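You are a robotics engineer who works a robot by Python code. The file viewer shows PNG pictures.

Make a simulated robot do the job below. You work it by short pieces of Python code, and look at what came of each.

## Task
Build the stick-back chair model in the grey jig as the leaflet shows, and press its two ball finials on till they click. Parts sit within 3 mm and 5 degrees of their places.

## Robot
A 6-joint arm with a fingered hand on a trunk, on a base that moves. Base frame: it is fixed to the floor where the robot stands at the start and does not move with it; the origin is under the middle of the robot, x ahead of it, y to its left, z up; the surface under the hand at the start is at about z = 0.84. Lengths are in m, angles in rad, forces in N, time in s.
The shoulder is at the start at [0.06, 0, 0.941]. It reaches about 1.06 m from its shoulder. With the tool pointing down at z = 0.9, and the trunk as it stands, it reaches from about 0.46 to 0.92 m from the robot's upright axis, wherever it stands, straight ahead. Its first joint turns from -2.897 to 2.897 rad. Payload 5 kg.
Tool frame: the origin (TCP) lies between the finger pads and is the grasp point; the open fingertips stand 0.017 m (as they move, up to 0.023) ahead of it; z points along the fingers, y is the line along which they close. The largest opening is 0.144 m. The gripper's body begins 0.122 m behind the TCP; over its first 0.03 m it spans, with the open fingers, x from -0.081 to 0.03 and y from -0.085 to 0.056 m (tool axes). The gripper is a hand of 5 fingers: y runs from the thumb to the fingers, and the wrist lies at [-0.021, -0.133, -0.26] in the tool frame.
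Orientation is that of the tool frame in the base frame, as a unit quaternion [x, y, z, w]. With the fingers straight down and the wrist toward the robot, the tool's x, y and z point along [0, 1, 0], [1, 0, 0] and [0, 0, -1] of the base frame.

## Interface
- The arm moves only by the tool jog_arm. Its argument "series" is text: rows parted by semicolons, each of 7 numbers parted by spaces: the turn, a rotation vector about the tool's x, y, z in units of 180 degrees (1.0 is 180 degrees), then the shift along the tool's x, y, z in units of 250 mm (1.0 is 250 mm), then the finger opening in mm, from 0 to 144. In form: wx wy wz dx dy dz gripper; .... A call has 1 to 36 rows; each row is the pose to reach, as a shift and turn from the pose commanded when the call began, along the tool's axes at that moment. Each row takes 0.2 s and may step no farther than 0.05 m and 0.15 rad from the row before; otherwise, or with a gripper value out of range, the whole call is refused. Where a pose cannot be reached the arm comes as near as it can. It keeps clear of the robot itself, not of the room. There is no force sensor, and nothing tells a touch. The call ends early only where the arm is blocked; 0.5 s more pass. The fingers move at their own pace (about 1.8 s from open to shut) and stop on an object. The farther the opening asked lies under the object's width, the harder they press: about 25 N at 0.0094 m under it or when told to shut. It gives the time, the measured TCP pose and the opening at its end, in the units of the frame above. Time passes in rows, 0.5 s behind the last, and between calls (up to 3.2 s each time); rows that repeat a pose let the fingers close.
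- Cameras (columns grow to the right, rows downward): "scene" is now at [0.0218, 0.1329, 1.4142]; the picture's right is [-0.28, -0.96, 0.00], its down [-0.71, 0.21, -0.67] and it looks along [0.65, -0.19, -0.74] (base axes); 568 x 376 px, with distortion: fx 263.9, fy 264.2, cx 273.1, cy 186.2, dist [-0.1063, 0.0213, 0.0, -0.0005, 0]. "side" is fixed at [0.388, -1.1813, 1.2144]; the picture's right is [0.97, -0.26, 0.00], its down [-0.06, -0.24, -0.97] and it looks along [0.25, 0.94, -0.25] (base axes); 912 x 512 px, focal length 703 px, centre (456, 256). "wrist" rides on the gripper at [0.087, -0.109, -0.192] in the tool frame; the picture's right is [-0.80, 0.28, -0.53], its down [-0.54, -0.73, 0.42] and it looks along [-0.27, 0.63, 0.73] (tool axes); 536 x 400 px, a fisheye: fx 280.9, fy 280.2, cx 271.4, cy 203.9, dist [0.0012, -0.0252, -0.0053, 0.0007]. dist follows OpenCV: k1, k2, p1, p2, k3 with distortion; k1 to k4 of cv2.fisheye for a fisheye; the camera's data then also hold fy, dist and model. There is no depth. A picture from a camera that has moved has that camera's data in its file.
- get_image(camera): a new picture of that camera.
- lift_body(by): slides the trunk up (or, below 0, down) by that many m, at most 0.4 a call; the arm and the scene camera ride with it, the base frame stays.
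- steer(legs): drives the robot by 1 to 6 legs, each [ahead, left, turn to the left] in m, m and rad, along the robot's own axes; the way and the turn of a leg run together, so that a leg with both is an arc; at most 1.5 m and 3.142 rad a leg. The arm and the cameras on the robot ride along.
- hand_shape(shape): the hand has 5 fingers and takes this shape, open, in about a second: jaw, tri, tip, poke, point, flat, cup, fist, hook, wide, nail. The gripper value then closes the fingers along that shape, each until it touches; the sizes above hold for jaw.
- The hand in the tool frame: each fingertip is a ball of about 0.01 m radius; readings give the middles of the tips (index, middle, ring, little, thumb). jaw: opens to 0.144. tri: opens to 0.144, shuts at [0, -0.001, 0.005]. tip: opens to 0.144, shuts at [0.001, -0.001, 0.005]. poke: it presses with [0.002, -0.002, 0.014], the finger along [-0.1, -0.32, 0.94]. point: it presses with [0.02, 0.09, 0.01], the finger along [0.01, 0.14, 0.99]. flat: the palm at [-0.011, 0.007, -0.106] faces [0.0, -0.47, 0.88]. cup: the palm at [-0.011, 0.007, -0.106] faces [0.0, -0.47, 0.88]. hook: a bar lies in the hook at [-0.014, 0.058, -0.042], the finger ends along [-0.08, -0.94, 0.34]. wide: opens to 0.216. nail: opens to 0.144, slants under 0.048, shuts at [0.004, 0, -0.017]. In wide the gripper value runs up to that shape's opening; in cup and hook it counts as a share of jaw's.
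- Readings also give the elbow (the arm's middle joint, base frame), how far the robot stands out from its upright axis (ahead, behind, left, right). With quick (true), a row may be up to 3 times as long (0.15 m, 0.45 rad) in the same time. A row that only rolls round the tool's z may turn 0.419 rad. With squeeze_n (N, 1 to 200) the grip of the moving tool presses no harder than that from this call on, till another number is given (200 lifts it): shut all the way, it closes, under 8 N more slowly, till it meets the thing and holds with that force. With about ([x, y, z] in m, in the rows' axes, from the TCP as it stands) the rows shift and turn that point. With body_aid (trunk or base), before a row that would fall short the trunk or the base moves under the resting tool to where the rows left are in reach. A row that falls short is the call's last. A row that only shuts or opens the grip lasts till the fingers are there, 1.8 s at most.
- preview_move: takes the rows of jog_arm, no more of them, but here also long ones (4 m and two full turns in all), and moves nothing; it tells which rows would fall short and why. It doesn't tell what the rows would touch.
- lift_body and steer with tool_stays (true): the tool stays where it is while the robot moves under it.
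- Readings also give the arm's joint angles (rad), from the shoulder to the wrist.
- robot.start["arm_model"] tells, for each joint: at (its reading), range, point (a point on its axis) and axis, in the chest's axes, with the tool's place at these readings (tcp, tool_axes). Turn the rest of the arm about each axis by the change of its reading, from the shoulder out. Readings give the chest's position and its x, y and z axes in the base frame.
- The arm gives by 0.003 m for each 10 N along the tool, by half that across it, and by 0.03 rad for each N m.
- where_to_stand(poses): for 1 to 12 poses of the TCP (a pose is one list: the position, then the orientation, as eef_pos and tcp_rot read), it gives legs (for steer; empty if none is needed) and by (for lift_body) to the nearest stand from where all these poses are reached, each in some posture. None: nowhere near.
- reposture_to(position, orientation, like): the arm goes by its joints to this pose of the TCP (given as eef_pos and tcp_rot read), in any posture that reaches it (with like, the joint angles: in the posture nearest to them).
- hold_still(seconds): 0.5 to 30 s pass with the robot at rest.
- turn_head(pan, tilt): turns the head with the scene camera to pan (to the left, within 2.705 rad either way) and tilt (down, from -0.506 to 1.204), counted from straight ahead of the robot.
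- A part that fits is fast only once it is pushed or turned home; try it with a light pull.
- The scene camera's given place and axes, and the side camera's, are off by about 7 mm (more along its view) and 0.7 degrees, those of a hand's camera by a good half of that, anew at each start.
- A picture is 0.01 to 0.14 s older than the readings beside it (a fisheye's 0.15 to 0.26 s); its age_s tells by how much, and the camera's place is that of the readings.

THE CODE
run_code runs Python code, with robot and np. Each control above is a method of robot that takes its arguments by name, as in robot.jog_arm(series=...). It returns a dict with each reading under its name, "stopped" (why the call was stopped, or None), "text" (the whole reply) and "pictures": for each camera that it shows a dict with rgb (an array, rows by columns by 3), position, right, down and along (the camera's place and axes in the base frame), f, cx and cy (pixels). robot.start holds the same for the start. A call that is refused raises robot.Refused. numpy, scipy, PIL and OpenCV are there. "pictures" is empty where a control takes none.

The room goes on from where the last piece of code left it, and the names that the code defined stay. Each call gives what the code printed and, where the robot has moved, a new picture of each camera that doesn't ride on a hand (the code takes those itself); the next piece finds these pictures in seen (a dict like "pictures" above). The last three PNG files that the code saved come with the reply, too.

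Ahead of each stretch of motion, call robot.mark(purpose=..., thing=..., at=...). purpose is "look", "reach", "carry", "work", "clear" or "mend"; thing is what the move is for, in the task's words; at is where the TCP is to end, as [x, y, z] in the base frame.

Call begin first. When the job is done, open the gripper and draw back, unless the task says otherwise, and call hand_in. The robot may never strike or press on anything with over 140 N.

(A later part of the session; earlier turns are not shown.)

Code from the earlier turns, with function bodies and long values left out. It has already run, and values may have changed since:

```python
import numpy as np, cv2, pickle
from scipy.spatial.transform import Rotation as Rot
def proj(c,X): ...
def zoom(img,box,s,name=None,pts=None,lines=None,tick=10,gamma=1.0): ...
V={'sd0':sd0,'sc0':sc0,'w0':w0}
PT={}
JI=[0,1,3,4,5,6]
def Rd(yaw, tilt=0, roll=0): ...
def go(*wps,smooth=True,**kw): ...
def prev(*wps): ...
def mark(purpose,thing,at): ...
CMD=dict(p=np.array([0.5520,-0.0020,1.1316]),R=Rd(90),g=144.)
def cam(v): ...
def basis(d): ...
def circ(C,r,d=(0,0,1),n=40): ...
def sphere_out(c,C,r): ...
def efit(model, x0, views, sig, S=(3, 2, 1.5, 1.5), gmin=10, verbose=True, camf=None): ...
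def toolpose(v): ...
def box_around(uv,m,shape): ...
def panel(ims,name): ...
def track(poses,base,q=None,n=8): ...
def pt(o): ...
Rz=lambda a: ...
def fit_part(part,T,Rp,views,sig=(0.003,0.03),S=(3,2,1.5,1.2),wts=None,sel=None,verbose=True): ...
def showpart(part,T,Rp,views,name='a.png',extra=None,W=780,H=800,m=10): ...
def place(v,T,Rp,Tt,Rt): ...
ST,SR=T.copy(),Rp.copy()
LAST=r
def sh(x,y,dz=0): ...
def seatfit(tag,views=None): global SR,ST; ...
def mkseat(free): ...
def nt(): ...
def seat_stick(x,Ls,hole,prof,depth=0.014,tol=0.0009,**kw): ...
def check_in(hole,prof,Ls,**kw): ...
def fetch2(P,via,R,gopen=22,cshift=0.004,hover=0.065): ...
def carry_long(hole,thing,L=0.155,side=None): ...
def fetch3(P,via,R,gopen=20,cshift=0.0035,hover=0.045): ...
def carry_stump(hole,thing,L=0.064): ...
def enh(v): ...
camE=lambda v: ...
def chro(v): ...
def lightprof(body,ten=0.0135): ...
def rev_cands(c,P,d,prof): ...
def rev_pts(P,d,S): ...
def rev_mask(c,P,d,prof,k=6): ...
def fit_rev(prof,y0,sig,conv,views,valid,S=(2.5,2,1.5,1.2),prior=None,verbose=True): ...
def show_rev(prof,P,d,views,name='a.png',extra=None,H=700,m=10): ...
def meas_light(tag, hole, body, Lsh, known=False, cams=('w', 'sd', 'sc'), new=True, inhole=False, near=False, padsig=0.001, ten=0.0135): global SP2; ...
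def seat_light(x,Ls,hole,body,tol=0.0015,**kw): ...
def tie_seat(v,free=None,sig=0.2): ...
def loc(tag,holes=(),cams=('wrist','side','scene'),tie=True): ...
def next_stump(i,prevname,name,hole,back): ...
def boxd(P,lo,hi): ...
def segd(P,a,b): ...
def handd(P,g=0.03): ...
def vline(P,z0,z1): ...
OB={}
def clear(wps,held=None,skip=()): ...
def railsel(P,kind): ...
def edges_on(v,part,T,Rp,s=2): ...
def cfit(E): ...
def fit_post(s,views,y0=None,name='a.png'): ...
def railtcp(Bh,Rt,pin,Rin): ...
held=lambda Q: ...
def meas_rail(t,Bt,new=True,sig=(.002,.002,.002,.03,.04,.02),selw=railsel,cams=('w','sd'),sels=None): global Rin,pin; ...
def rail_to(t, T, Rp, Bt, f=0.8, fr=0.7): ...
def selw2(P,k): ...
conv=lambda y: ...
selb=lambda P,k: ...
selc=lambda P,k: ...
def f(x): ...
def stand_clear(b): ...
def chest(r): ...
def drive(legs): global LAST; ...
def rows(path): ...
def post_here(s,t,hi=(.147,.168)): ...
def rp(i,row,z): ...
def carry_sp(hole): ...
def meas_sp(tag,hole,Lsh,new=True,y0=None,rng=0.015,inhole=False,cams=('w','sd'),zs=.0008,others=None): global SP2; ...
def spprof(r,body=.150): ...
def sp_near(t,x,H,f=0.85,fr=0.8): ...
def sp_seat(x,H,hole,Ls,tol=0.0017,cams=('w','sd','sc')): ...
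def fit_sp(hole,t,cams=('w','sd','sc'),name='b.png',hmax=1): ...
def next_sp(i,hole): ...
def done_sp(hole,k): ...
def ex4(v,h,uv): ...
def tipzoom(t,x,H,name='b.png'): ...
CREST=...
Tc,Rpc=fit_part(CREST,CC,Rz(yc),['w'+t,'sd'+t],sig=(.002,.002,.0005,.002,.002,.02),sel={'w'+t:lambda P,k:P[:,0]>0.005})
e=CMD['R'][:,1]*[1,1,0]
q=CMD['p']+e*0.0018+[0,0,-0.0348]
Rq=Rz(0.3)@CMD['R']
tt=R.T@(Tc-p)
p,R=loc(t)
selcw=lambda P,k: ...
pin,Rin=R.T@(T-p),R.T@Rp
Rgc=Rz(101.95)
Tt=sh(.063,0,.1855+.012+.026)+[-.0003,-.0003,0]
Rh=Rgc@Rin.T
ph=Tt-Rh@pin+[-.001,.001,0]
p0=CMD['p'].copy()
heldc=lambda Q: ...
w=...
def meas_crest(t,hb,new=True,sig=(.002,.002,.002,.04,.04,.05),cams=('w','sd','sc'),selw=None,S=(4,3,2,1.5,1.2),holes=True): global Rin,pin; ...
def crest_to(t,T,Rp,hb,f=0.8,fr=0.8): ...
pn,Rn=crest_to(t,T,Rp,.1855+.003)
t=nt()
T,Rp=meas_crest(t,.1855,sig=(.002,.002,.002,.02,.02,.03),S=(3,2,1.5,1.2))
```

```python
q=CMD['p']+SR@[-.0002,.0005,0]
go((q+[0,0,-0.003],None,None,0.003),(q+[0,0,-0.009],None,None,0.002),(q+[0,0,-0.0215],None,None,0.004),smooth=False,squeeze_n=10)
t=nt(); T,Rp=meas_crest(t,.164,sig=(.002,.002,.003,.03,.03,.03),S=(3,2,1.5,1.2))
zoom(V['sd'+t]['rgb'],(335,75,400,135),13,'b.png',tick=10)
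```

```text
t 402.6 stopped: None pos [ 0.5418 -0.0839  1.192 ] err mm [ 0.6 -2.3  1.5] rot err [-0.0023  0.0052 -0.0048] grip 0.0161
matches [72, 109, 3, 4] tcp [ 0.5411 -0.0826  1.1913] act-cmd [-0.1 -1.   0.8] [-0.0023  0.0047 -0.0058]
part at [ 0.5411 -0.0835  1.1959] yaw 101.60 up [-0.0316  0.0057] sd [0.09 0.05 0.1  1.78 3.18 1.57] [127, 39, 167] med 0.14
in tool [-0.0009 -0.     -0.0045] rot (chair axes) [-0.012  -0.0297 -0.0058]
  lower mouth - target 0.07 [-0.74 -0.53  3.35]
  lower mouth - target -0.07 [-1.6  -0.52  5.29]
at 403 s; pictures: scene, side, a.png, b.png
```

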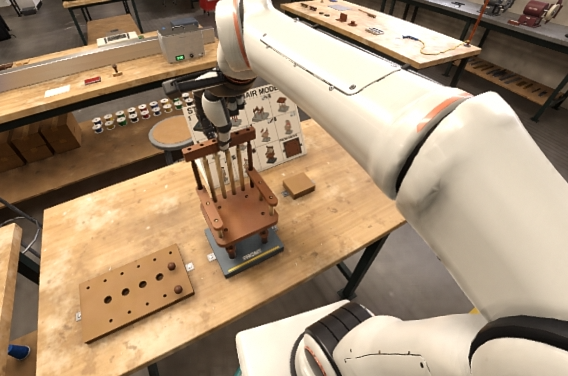

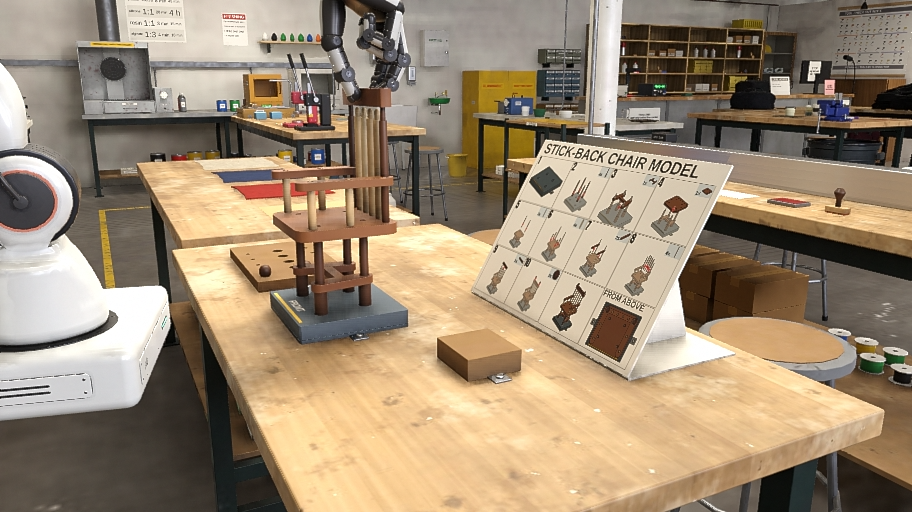

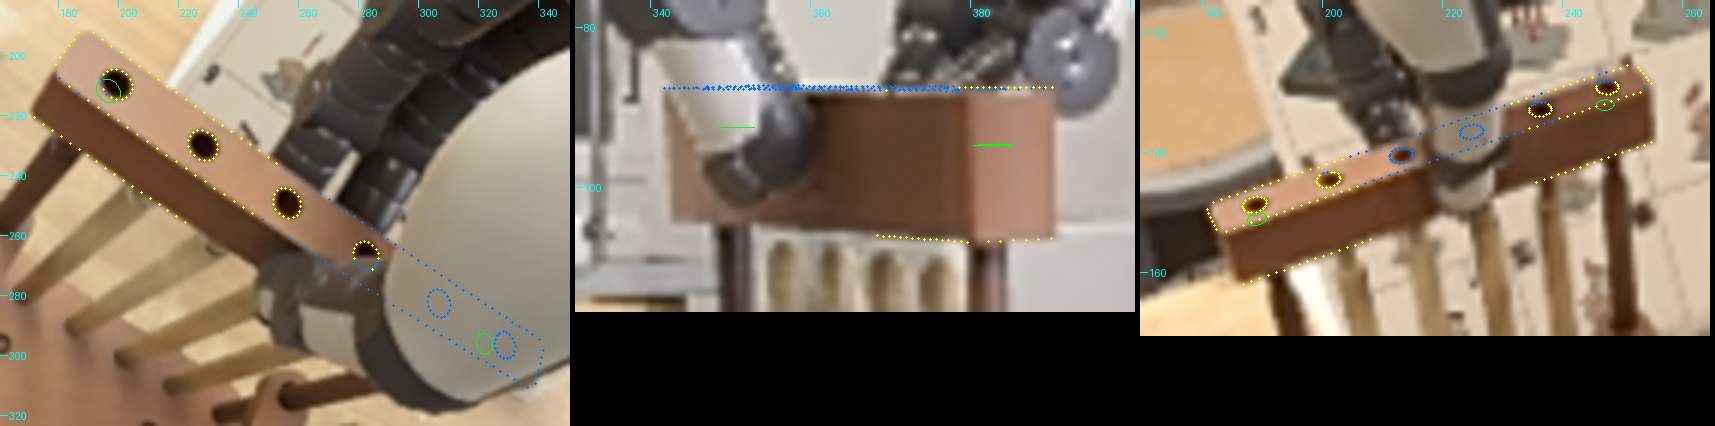

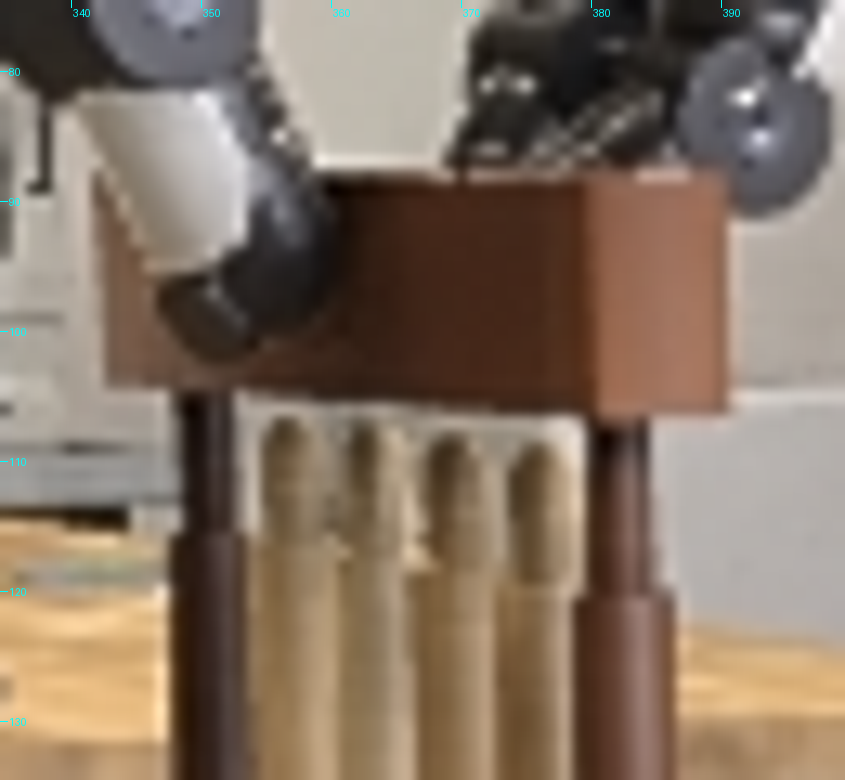

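```python
pn,Rn=crest_to(t,T,Rp,.164+.002,f=0.7,fr=0.5)
go((pn,Rn,None,0.003,2),(pn+[0,0,-0.009],None,None,0.002),smooth=False)
selcw2=lambda P,k:((k>0)&(P[:,0]>0.02))|((k==0)&(P[:,0]>-0.02)&(P[:,0]<0.055))
t=nt(); T,Rp=meas_crest(t,.149,sig=(.002,.002,.004,.03,.03,.03),S=(4,3,2,1.5,1.2),selw=selcw2)
zoom(V['sd'+t]['rgb'],(335,75,400,135),13,'b.png',tick=10)
```

```text
t 404.3 stopped: None pos [ 0.5441 -0.082   1.1796] err mm [ 1.8 -0.8  0.4] rot err [-0.0047 -0.0034 -0.0089] grip 0.0161
matches [74, 109, 1, 4] tcp [ 0.5429 -0.081   1.1784] act-cmd [ 0.7  0.2 -0.8] [-0.003  -0.0033 -0.0096]
part at [ 0.5427 -0.082   1.1835] yaw 101.65 up [-0.0258  0.0021] sd [0.1  0.05 0.11 1.83 2.98 1.64] [115, 39, 170] med 0.14
in tool [-0.0009 -0.0003 -0.0051] rot (chair axes) [-0.0073 -0.0248 -0.0051]
  lower mouth - target 0.07 [0.96 0.78 6.31]
  lower mouth - target -0.07 [0.21 0.79 7.59]
at 404 s; pictures: scene, side, a.png, b.png
```

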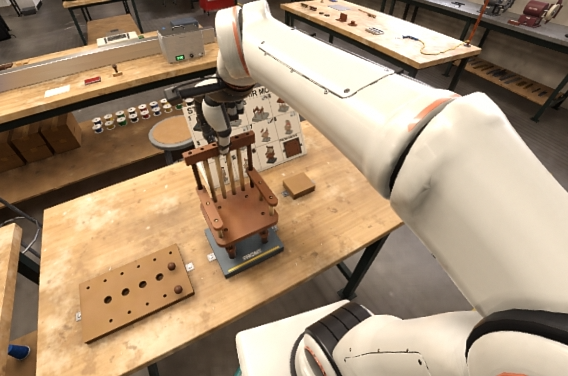

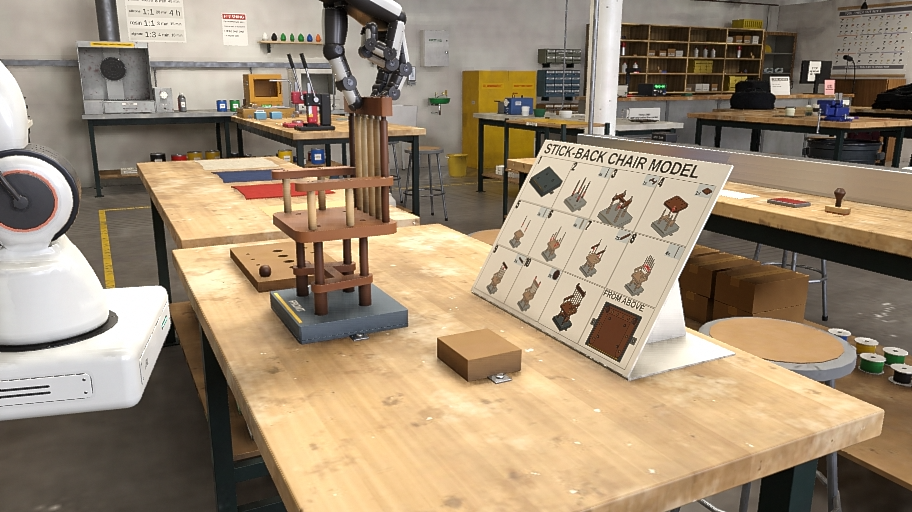

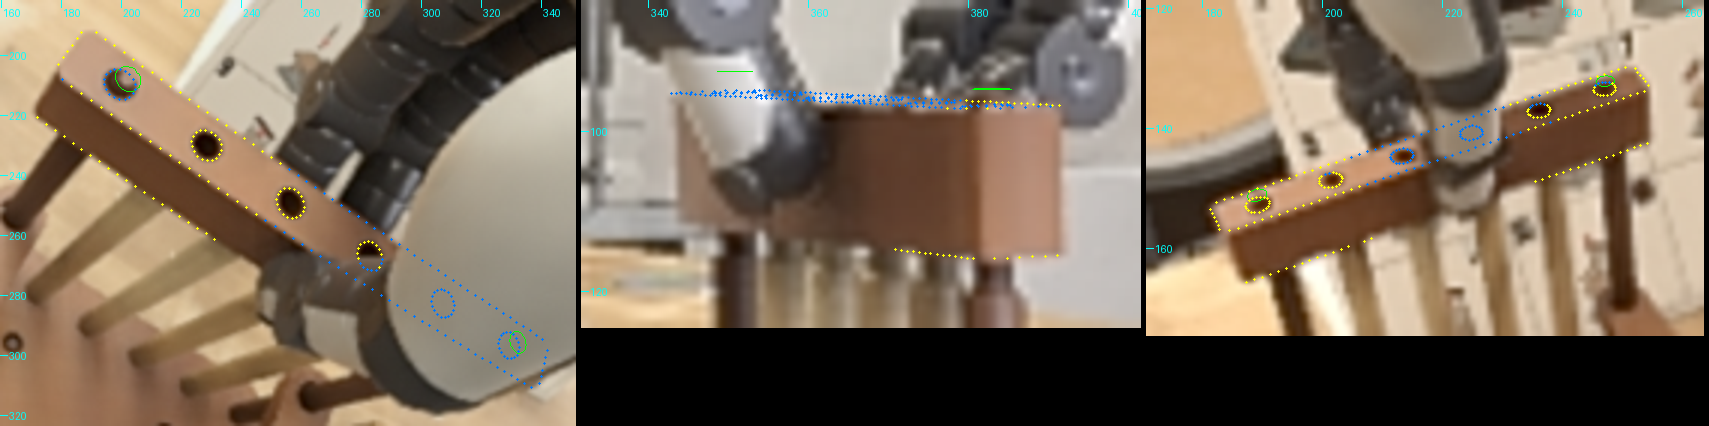

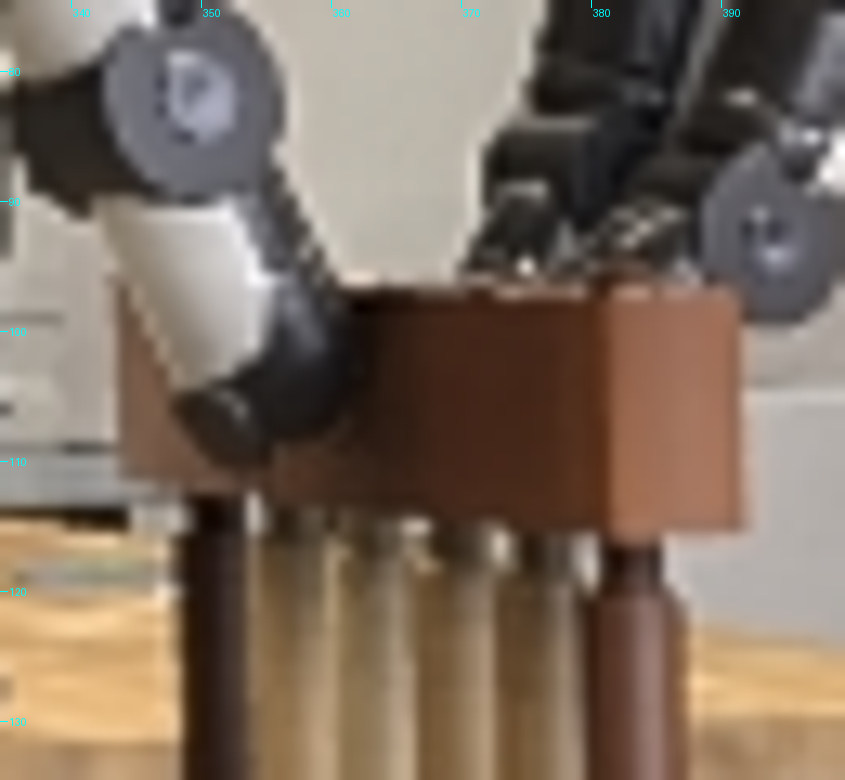

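```python
go((CMD['p']+SR@[-.0002,-.0004,-.0068],None,None,0.0025),smooth=False)
t=nt(); T,Rp=meas_crest(t,.149,sig=(.002,.002,.003,.03,.03,.03),S=(3,2,1.5,1.2),selw=selcw2)
zoom(V['sd'+t]['rgb'],(335,75,400,135),13,'b.png',tick=10)
```

```text
t 405.3 stopped: None pos [ 0.5433 -0.0833  1.172 ] err mm [ 1.2 -1.7 -0.4] rot err [-0.0019 -0.003  -0.0088] grip 0.0163
matches [75, 108, 3, 4] tcp [ 0.5432 -0.0826  1.1719] act-cmd [ 1.1 -1.  -0.4] [-0.0017 -0.0022 -0.0092]
part at [ 0.5432 -0.0835  1.1772] yaw 101.65 up [-0.0151 -0.0021] sd [0.1  0.05 0.11 1.91 3.07 1.68] [115, 40, 171] med 0.15
in tool [-0.0009 -0.0001 -0.0052] rot (chair axes) [-0.001  -0.0153 -0.0051]
  lower mouth - target 0.07 [ 0.87 -0.68  0.43]
  lower mouth - target -0.07 [ 0.12 -0.68  0.83]
at 405 s; pictures: scene, side, a.png, b.png
```

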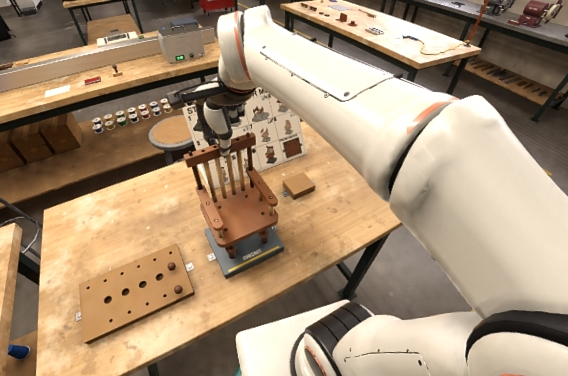

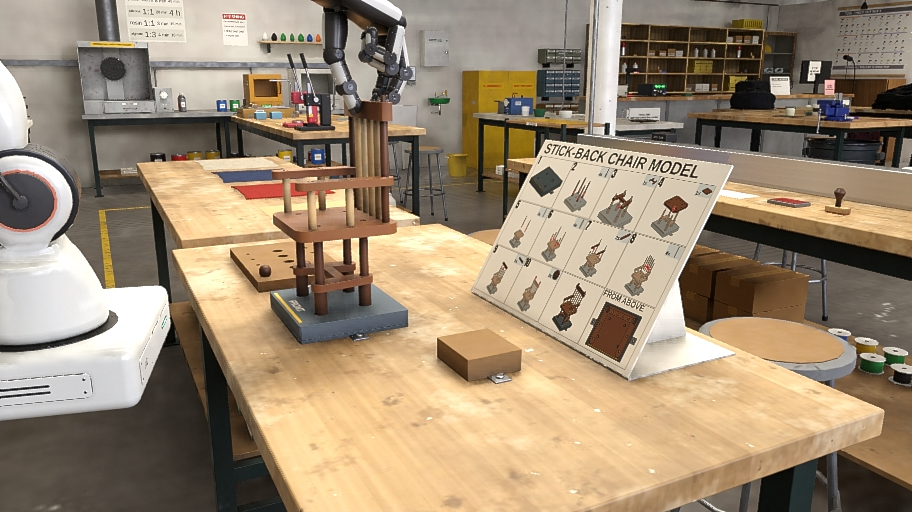

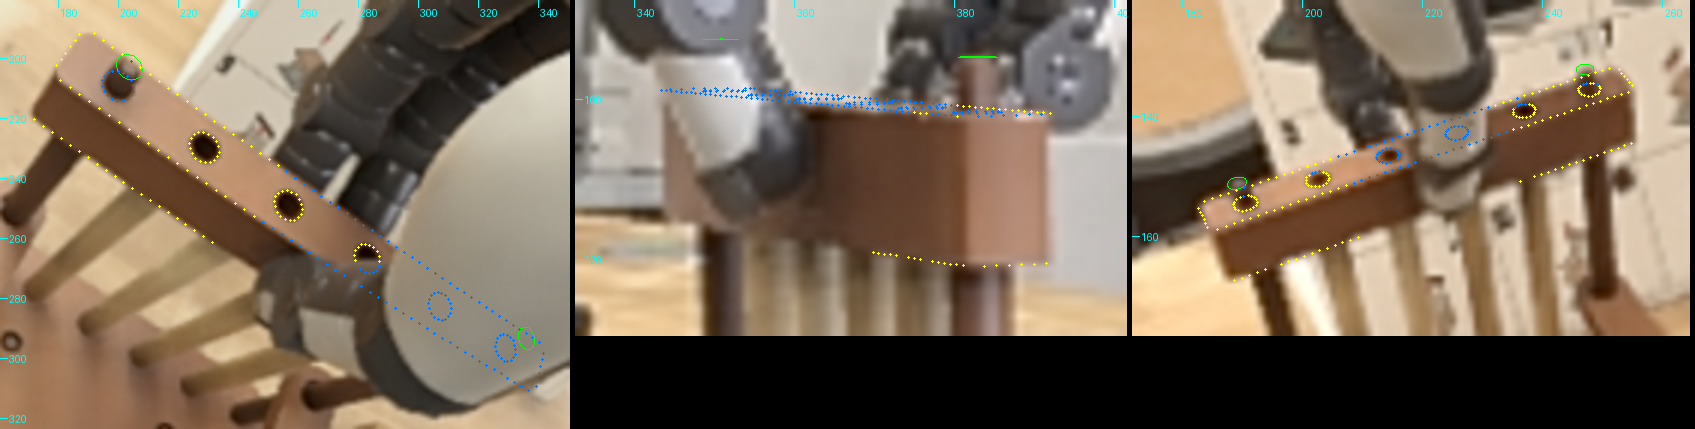

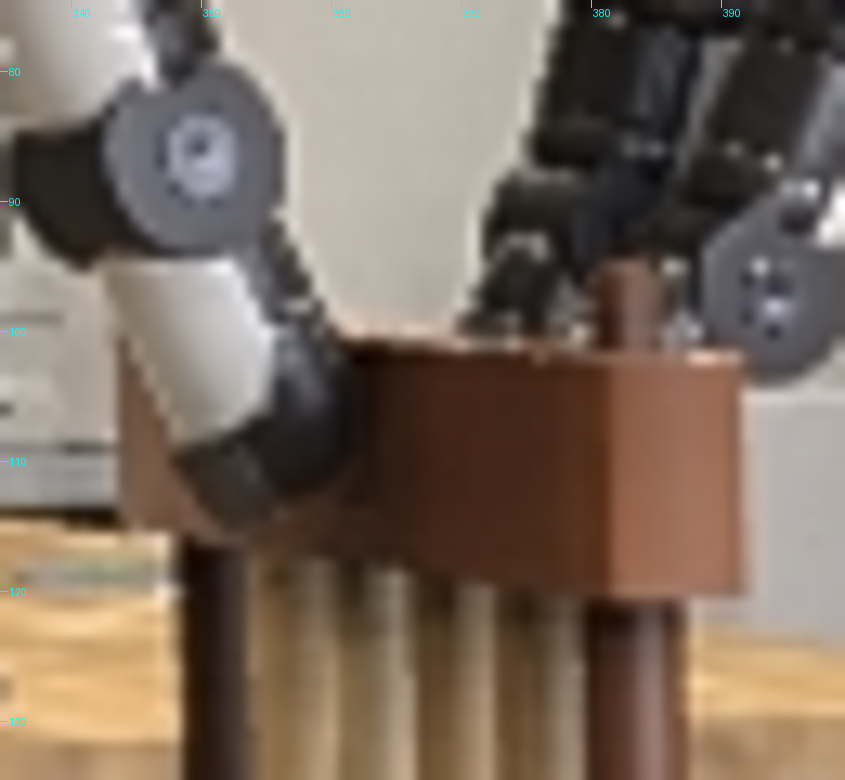

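```python
p0=CMD['p']+[0,0,-.0003]
mark('clear','crest rail',p0+[0,0,0.045])
go((p0,None,20,0.01,2),(p0,None,32,0.01,2),(p0+[0,0,0.045],None,34,0.015))
t=nt(); p,R=loc(t)
vs=['w'+t,'sd'+t,'sc'+t]
Tcr,Rcr=fit_part(CREST,sh(.063,0,.175),Rgc,vs,sig=(.002,.002,.002,.02,.02,.02),sel={'w'+t:lambda P,k:((k>0)&(P[:,0]>0.0))|((k==0)&(P[:,0]>-0.0)&(P[:,0]<0.055)),'sd'+t:lambda P,k:k>0,'sc'+t:lambda P,k:(k>0)|(np.abs(P[:,0])<.055)})
print('crest off',np.round(SR.T@(Tcr-sh(.063,0,.175))*1000,2)); showpart(CREST,Tcr,Rcr,vs,'a.png',W=600)
for v in V:
    if v[0]=='w' and v[-1].isdigit():
        c=cam(v)
        for b in ('ballF','ballB'):
            d=np.linalg.norm(PT[b]-c['position']); uv=proj(c,PT[b])
            if d<0.36 and 20<uv[0]<516 and 20<uv[1]<380 and (uv[0]<235 or uv[1]>335): print(v,b,round(d,2),np.round(uv),end=' | ')
```

```text
t 408.1 stopped: None pos [ 0.5424 -0.0807  1.2183] err mm [0.3 0.9 1.2] rot err [-0.0047 -0.0034 -0.0089] grip 0.0347
matches [76, 106, 4, 4] tcp [ 0.5426 -0.082   1.2151] act-cmd [ 0.5 -0.5 -2. ] [-0.0032 -0.0028 -0.0099]
part at [ 0.5441 -0.0831  1.1765] yaw 101.53 up [-0.0004  0.0089] sd [0.07 0.07 0.06 1.17 3.   1.42] [121, 125, 224] med 0.20
crest off [ 0.65 -0.67 -0.02]
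w2 ballB 0.34 [222. 253.] | w3 ballB 0.35 [225. 249.] | w39 ballF 0.36 [ 40. 232.] | w40 ballF 0.35 [ 39. 231.] | w42 ballB 0.35 [224. 335.] | w43 ballB 0.35 [225. 334.] | w44 ballB 0.35 [224. 335.] | w56 ballB 0.28 [201. 199.] | w57 ballB 0.28 [202. 197.] | w61 ballB 0.3 [220. 168.] | w102 ballF 0.33 [161. 375.] | w102 ballB 0.34 [187. 320.] | w103 ballF 0.33 [164. 372.] | w103 ballB 0.34 [190. 317.] |
at 408 s; pictures: scene, side, a.png
```

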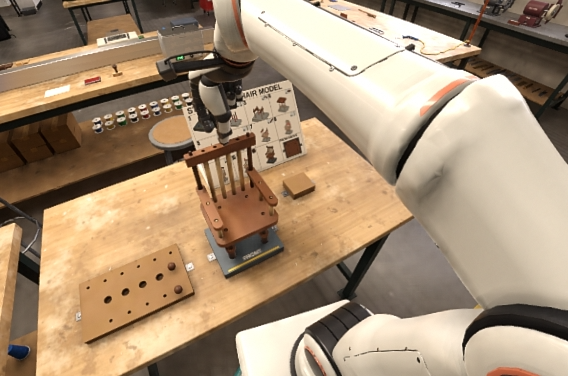

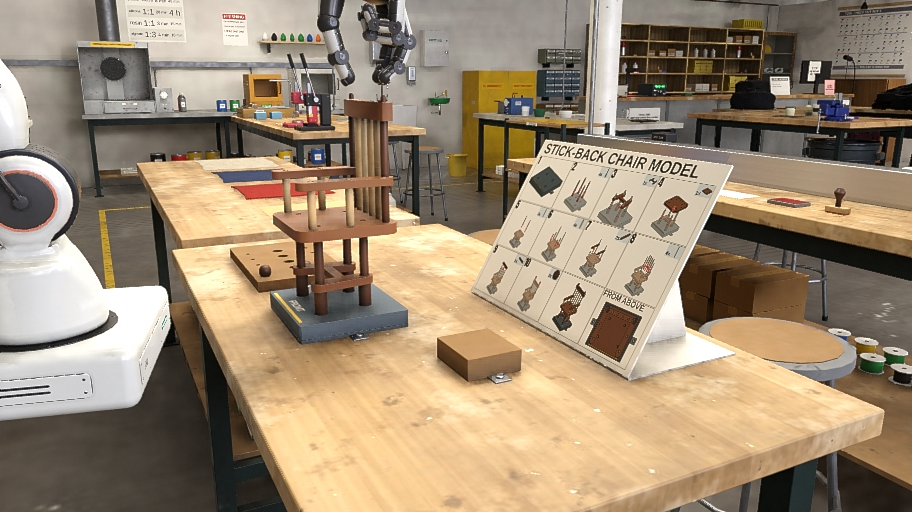

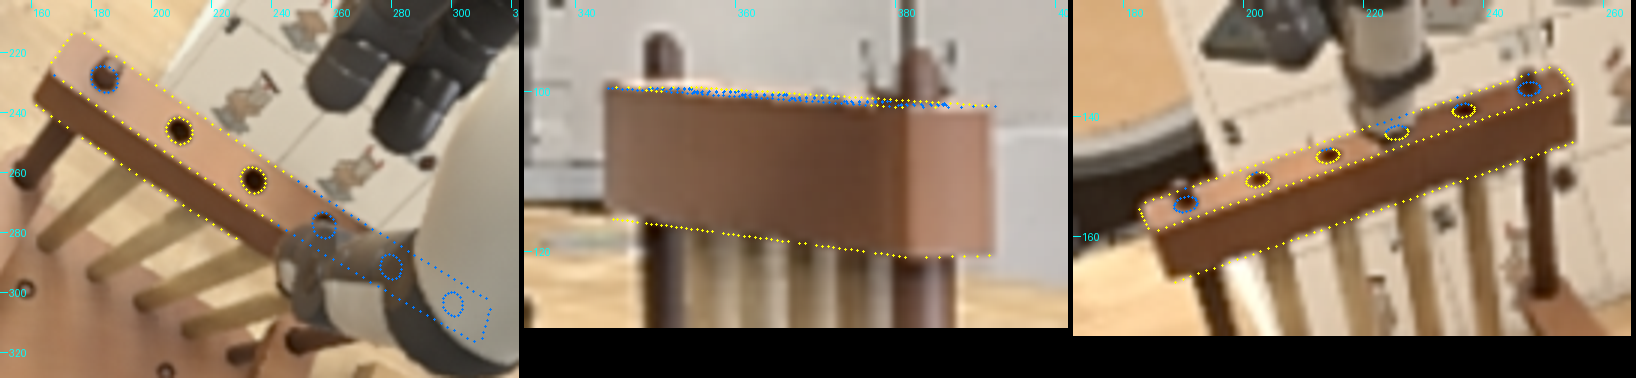

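```python
def ballmodel(rng=None):
    def m(x,v,c):
        C=x[:3]; d=C-c['position']; a,b,_=basis(d); tt=np.linspace(0,2*np.pi,48,endpoint=False)[:,None]; e=np.cos(tt)*a+np.sin(tt)*b
        if rng is not None: e=e[rng(v,e,c,C)]
        return C+x[3]*e,C+(x[3]+1e-3)*e,0
    return m
def showball(x,views,name='a.png',extra=None,m=10,s=12):
    ims=[]
    for v in views:
        c=cam(v); L=[sphere_out(c,x[:3],x[3])]+([proj(c,e) for e in extra] if extra else []); bx=box_around(np.concatenate(L),m,V[v]['rgb'].shape)
        ims.append(zoom(V[v]['rgb'],bx,int(min(s,500/(bx[2]-bx[0]))),lines=L,tick=10,gamma=.8))
    panel(ims,name)
vB=['w56','w57','w103','w42','sc'+t]; vF=['w103','w102','w40','sc'+t,'sd'+t]
xB=efit(ballmodel(),[*PT['ballB'],.0105],vB,[.003,.003,.003,.002]); showball(xB,['w57','w103','sc'+t],'a.png')
xF=efit(ballmodel(),[*PT['ballF'],.0105],vF,[.003,.003,.003,.002]); showball(xF,['w103','sc'+t,'sd'+t],'b.png')
panel([zoom(V['w34']['rgb'],(230,130,345,240),7,tick=0),zoom(V['sd'+t]['rgb'],(505,255,600,340),8,tick=0)],'c.png')
```

```text
fit [0.4495 0.1196 0.8686 0.0112] sd [0.05 0.08 0.15 0.03] n [48, 48, 48, 39, 48] med px 0.18
fit [0.3762 0.1064 0.8692 0.0112] sd [0.05 0.04 0.09 0.03] n [48, 48, 47, 48, 48] med px 0.13
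at 408 s; pictures: a.png, b.png, c.png
```

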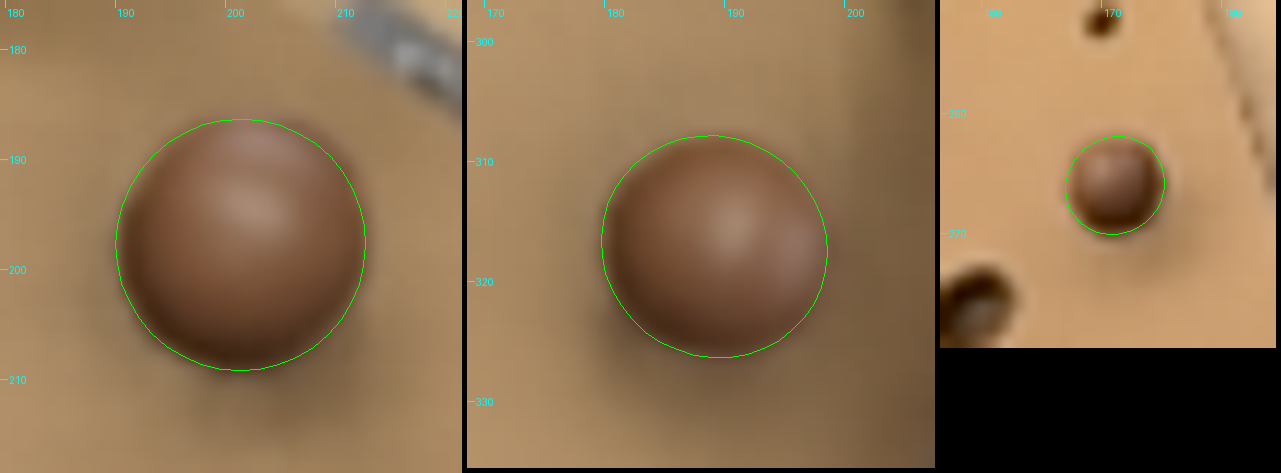

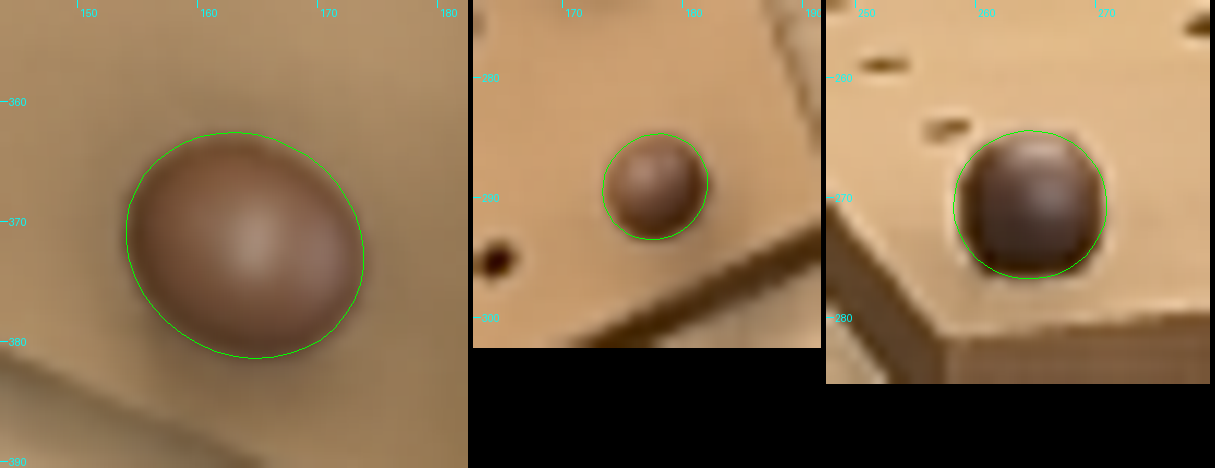

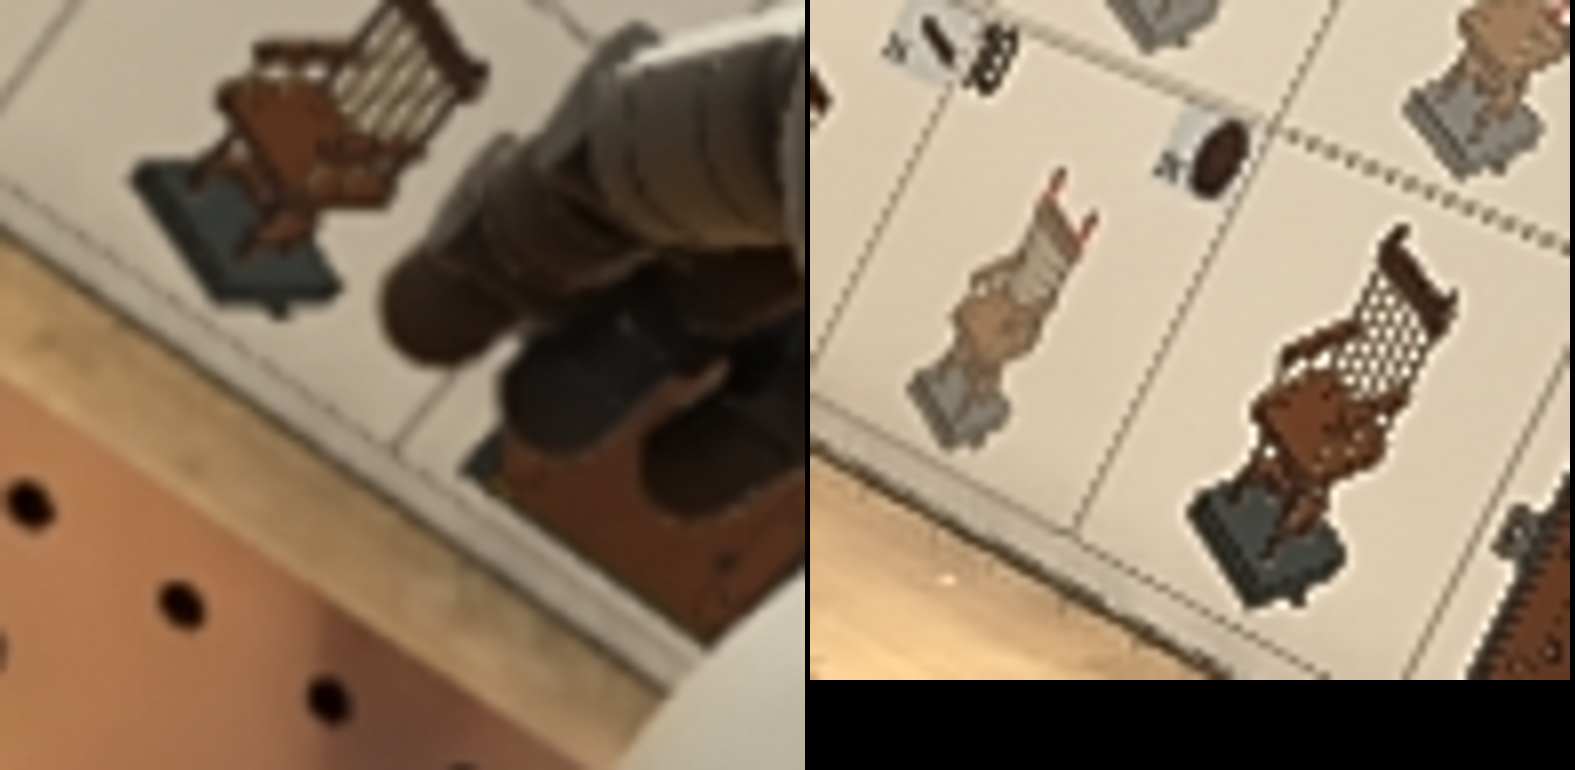

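```python
OB['crest']=np.array([sh(.063,y_,.17) for y_ in np.linspace(-.08,.08,12)])
OB['seatL']=np.array([sh(x_,.08,z_) for x_ in np.linspace(-.07,.075,8) for z_ in (-.01,-.06,-.13)])
BB=np.array([.4495,.1196,.8688]); BF=np.array([.3762,.1064,.8688]); RB=.011
Rbb=Rd(101.9,0,-2.5); e=Rbb[:,1]*[1,1,0]
gB=np.r_[BB[:2],.8775]-e*.002+[-.003,.0008,0]
w=[(sh(.06,.06,.226),Rd(101.9),34,0.03),(sh(.04,.185,.19),Rd(101.9),36,0.04),(gB+[0,0.003,.10],Rbb,36,0.04),(gB+[0,0,.03],Rbb,36,0.02)]
clear(w+[(gB,Rbb,36,0.01)]); prev(*(w+[(gB,Rbb,36,0.01)]))
c1,A1=chest(LAST); b=(c1[0],c1[1],np.arctan2(A1[1,0],A1[0,0]),c1[2]); q=np.array(LAST['joint angles'])
for B_ in (BB,BF):
    for yy in (101.9,80,60,40,12):
        o=track([(CMD['p'],101.9),(np.r_[B_[:2],1.1],yy),(np.r_[B_[:2],.877],yy)],b,q); print(yy,np.round(o[-1][0][JI],2),round(o[-1][1],4),round(o[-1][2],3))
```

```text
21 rows; clearance mm {'post1': (5, 4), 'crest': (16, 4), 'spc1': (26, 0), 'spc2': (26, 0), 'spc3': (27, 0), 'spc0': (30, 0)}
21 every row is in reach
fingertips at the last pose, as now bent (base frame): [[0.471, 0.136, 0.874], [0.476, 0.112, 0.874], [0.441, 0.082, 0.956], [0.442, 0.066, 0.965], [0.42, 0.114, 0.872]]
101.9 [-0.89  0.04  2.39 -1.29  0.48  1.57] 0.0 0.052
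80 [-1.    0.13  2.29 -1.22  0.83  1.72] 0.0 0.089
60 [-1.04  0.23  2.15 -1.14  1.1   1.82] 0.0 0.116
40 [-1.04  0.33  2.   -1.06  1.35  1.91] 0.0 0.114
12 [-0.99  0.47  1.79 -0.96  1.65  2.04] 0.0 0.091
101.9 [-1.06 -0.1   2.54 -1.3   0.59  1.66] 0.0 0.062
80 [-1.16  0.01  2.43 -1.21  0.91  1.81] 0.0 0.099
60 [-1.18  0.12  2.29 -1.11  1.16  1.91] 0.0 0.123
40 [-1.17  0.23  2.15 -1.02  1.38  2.01] 0.0 0.121
12 [-1.1   0.36  1.96 -0.89  1.63  2.15] 0.0 0.1
at 408 s; pictures: scene, side
```

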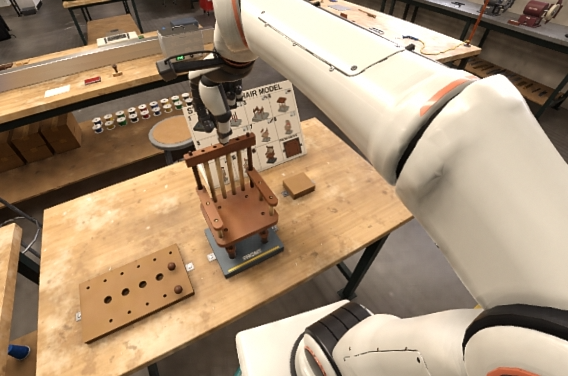

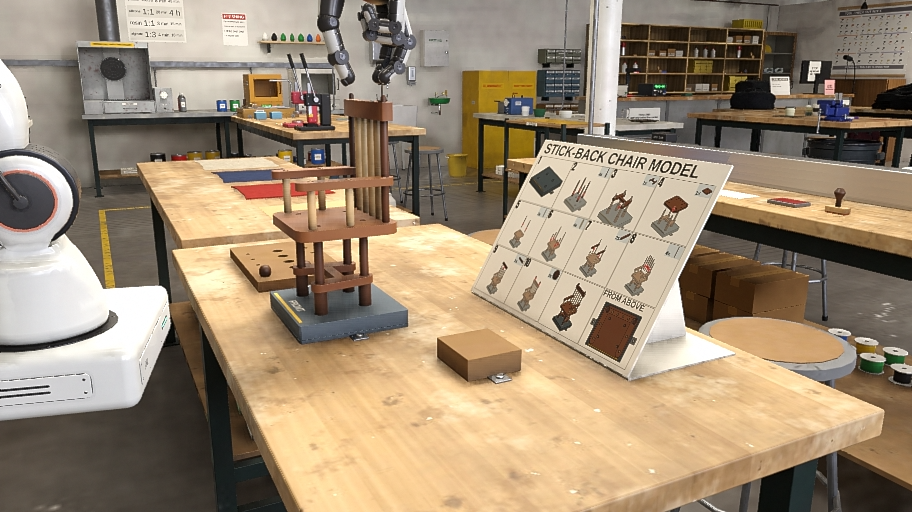

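```python
Rbb=Rd(88,0,-2.5); e=Rbb[:,1]*[1,1,0]
gB=np.r_[BB[:2],.8775]-e*.002+[-.003,.0008,0]
w=[(sh(.06,.06,.228),Rd(100),34,0.03),(sh(.04,.19,.19),Rd(94),36,0.04),(gB+[0,0.003,.10],Rbb,36,0.04),(gB+[0,0,.028],Rbb,36,0.02)]
clear(w+[(gB,Rbb,36,0.01)])
mark('reach','ball finial',gB)
go(*w)
t=nt(); p,R=loc(t)
xb=efit(ballmodel(),[*BB,.0111],['w'+t],[.002,.002,.0003,.0001]); showball(xb,['w'+t],'a.png',m=40,s=8); print('ball in tool',R.T@(xb[:3]-p),LAST['fingertips'])
```

```text
22 rows; clearance mm {'post1': (7, 5), 'crest': (17, 5), 'spc1': (26, 0), 'spc2': (26, 0), 'spc3': (27, 0), 'spc0': (30, 0)}
t 412.4 stopped: None pos [0.4486 0.1207 0.9041] err mm [ 4.1  0.2 -1.4] rot err [-0.0005  0.0054 -0.0033] grip 0.0369
matches [52, 32] tcp [0.4479 0.1205 0.9035] act-cmd [ 3.4  0.1 -2. ] [ 0.0014  0.0043 -0.0022]
fit [0.4495 0.1199 0.8688 0.0112] sd [0.19 0.15 0.3  0.06] n [48] med px 0.24
ball in tool [-0.0007  0.0002  0.0347] [[0.0117, 0.0283, 0.0052], [-0.0136, 0.0279, 0.005], [-0.0352, -0.0091, -0.0798], [-0.0515, -0.0119, -0.0882], [0.0008, -0.0294, 0.0044]]
at 412 s; pictures: scene, side, a.png
```

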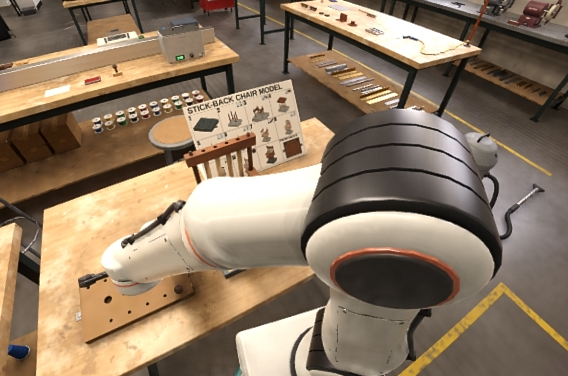

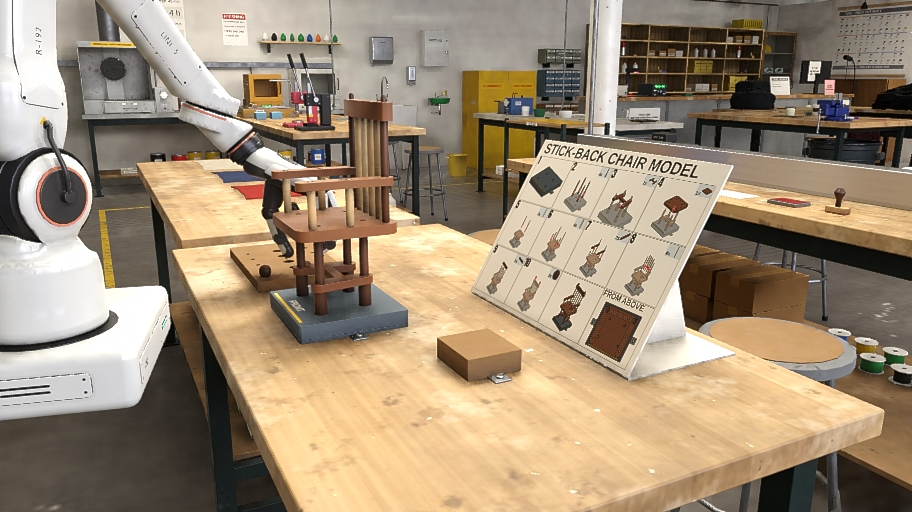

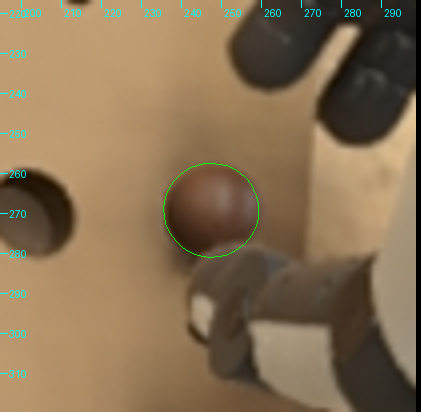

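```python
def grab_ball(B_,p,sq=8):
    e=CMD['R'][:,1]*[1,1,0]; ex=CMD['R'][:,0]*[1,1,0]
    tg=np.r_[B_[:2],.8757]-e*.002; q=CMD['p']+(tg-p)*[.8,.8,1]+[0,0,-.0005]
    go((q+[0,0,0.008],None,32,0.01),(q,None,28,0.004))
    t=nt(); p,R=loc(t,cams=('wrist',)); print('ball in tool',R.T@(B_-p),LAST['fingertips'])
    go((CMD['p']+(tg-p)*.7,None,20,0.002,2),(None,None,0,0.01,2),smooth=False,squeeze_n=sq)
    t=nt(); p,R=loc(t,cams=('wrist',)); print('ball in tool',R.T@(B_-p),LAST['fingertips'])
    zoom(V['w'+t]['rgb'],(220,210,310,300),10,'a.png',lines=[sphere_out(cam('w'+t),B_,.011)],gamma=.7); return p,R
p,R=grab_ball(np.r_[(xb[:2]+BB[:2])/2,.8688],p)
```

```text
t 414.2 stopped: None pos [0.4476 0.1198 0.8795] err mm [ 3.4 -0.1  2.3] rot err [ 0.0009  0.004  -0.0033] grip 0.0287
matches [49] tcp [0.448  0.12   0.8771] act-cmd [ 3.8  0.1 -0.1] [ 0.002   0.0049 -0.0031]
ball in tool [-0.0002  0.0012  0.0084] [[0.0118, 0.0245, 0.0052], [-0.0131, 0.0247, 0.0055], [-0.0348, -0.0097, -0.0773], [-0.0526, -0.0123, -0.0876], [0.0001, -0.0227, 0.0036]]
t 415.9 stopped: None pos [0.4487 0.1187 0.877 ] err mm [ 4.9 -1.1  0.8] rot err [-0.0005  0.0054 -0.0033] grip 0.0211
matches [50] tcp [0.4471 0.1195 0.8759] act-cmd [ 3.3 -0.3 -0.4] [ 0.0013  0.0047 -0.0034]
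ball in tool [0.0003 0.0021 0.0071] [[0.0122, 0.0214, 0.0044], [-0.0116, 0.0206, 0.0047], [-0.0352, -0.0067, -0.092], [-0.0518, -0.0078, -0.0993], [0.0008, -0.0154, 0.0028]]
at 416 s; pictures: scene, side, a.png
```

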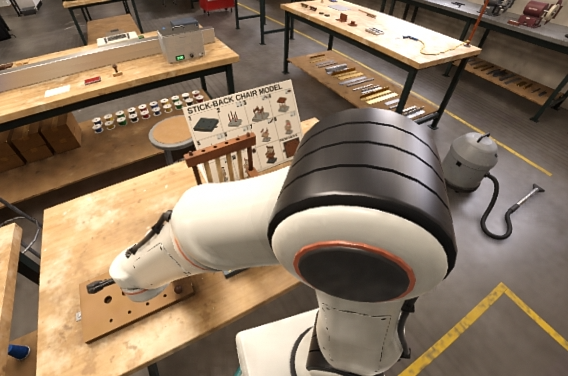

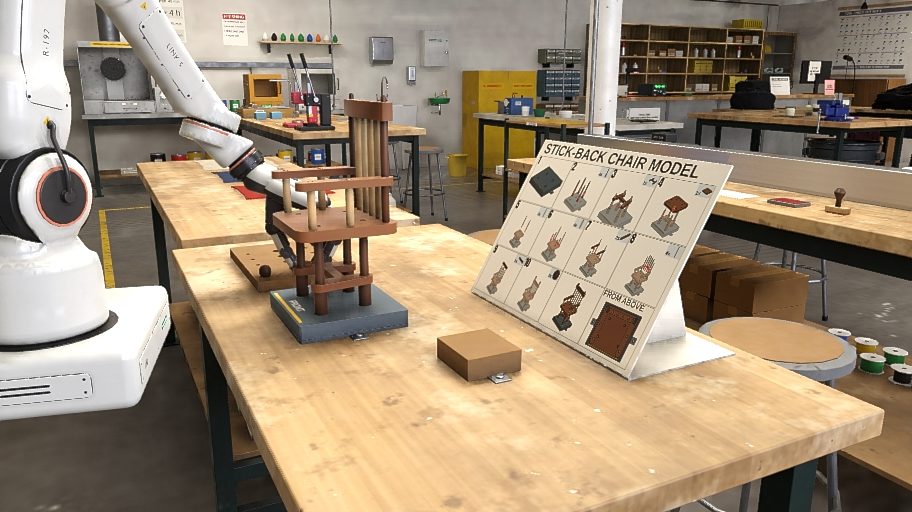

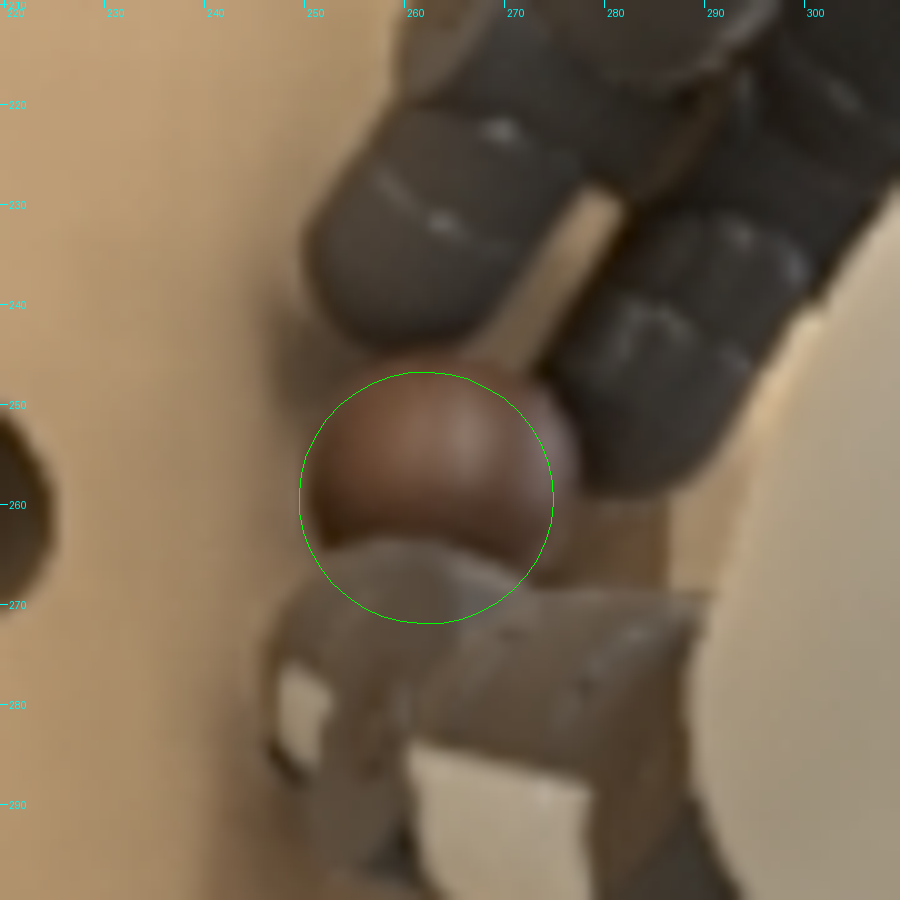

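```python
p0=CMD['p'].copy()
mark('carry','ball finial',sh(.063,-.07,.192))
go((p0+[0,0,0.014],None,None,0.005),(p0+[0,0,0.05],None,None,0.015))
t=nt(); p,R=loc(t,cams=('wrist',)); print(LAST['fingertips'])
def wsel(v,e,c,C):
    uv=proj(c,C+.011*e)
    if v[0]=='w': return uv[:,1]<np.interp(uv[:,0],[250,262,275],[262,260,266])
    return np.ones(len(e),bool)
bin_=np.array([0,.0048,.007])
xb=efit(ballmodel(),[*(p+R@bin_),.011],['w'+t],[.001,.001,.0005,.0001]); print(R.T@(xb[:3]-p))
zoom(V['w'+t]['rgb'],(205,210,310,310),9,'a.png',lines=[sphere_out(cam('w'+t),xb[:3],.011),sphere_out(cam('w'+t),BB,.011)],gamma=.7)
```

```text
t 417.9 stopped: None pos [0.4466 0.1191 0.925 ] err mm [ 2.8 -0.7 -1.2] rot err [-0.0005  0.0054 -0.0033] grip 0.019
matches [54] tcp [0.4462 0.1196 0.9244] act-cmd [ 2.4 -0.2 -1.8] [ 0.0031  0.0031 -0.0023]
[[0.0125, 0.0209, 0.0052], [-0.0115, 0.0189, 0.0053], [-0.0353, -0.0058, -0.093], [-0.0518, -0.0078, -0.0993], [0.0, -0.0148, 0.0025]]
fit [0.4503 0.1198 0.9178 0.0113] sd [0.3  0.22 0.45 0.06] n [39] med px 0.23
[0.0004 0.0038 0.0068]
at 418 s; pictures: scene, side, a.png
```

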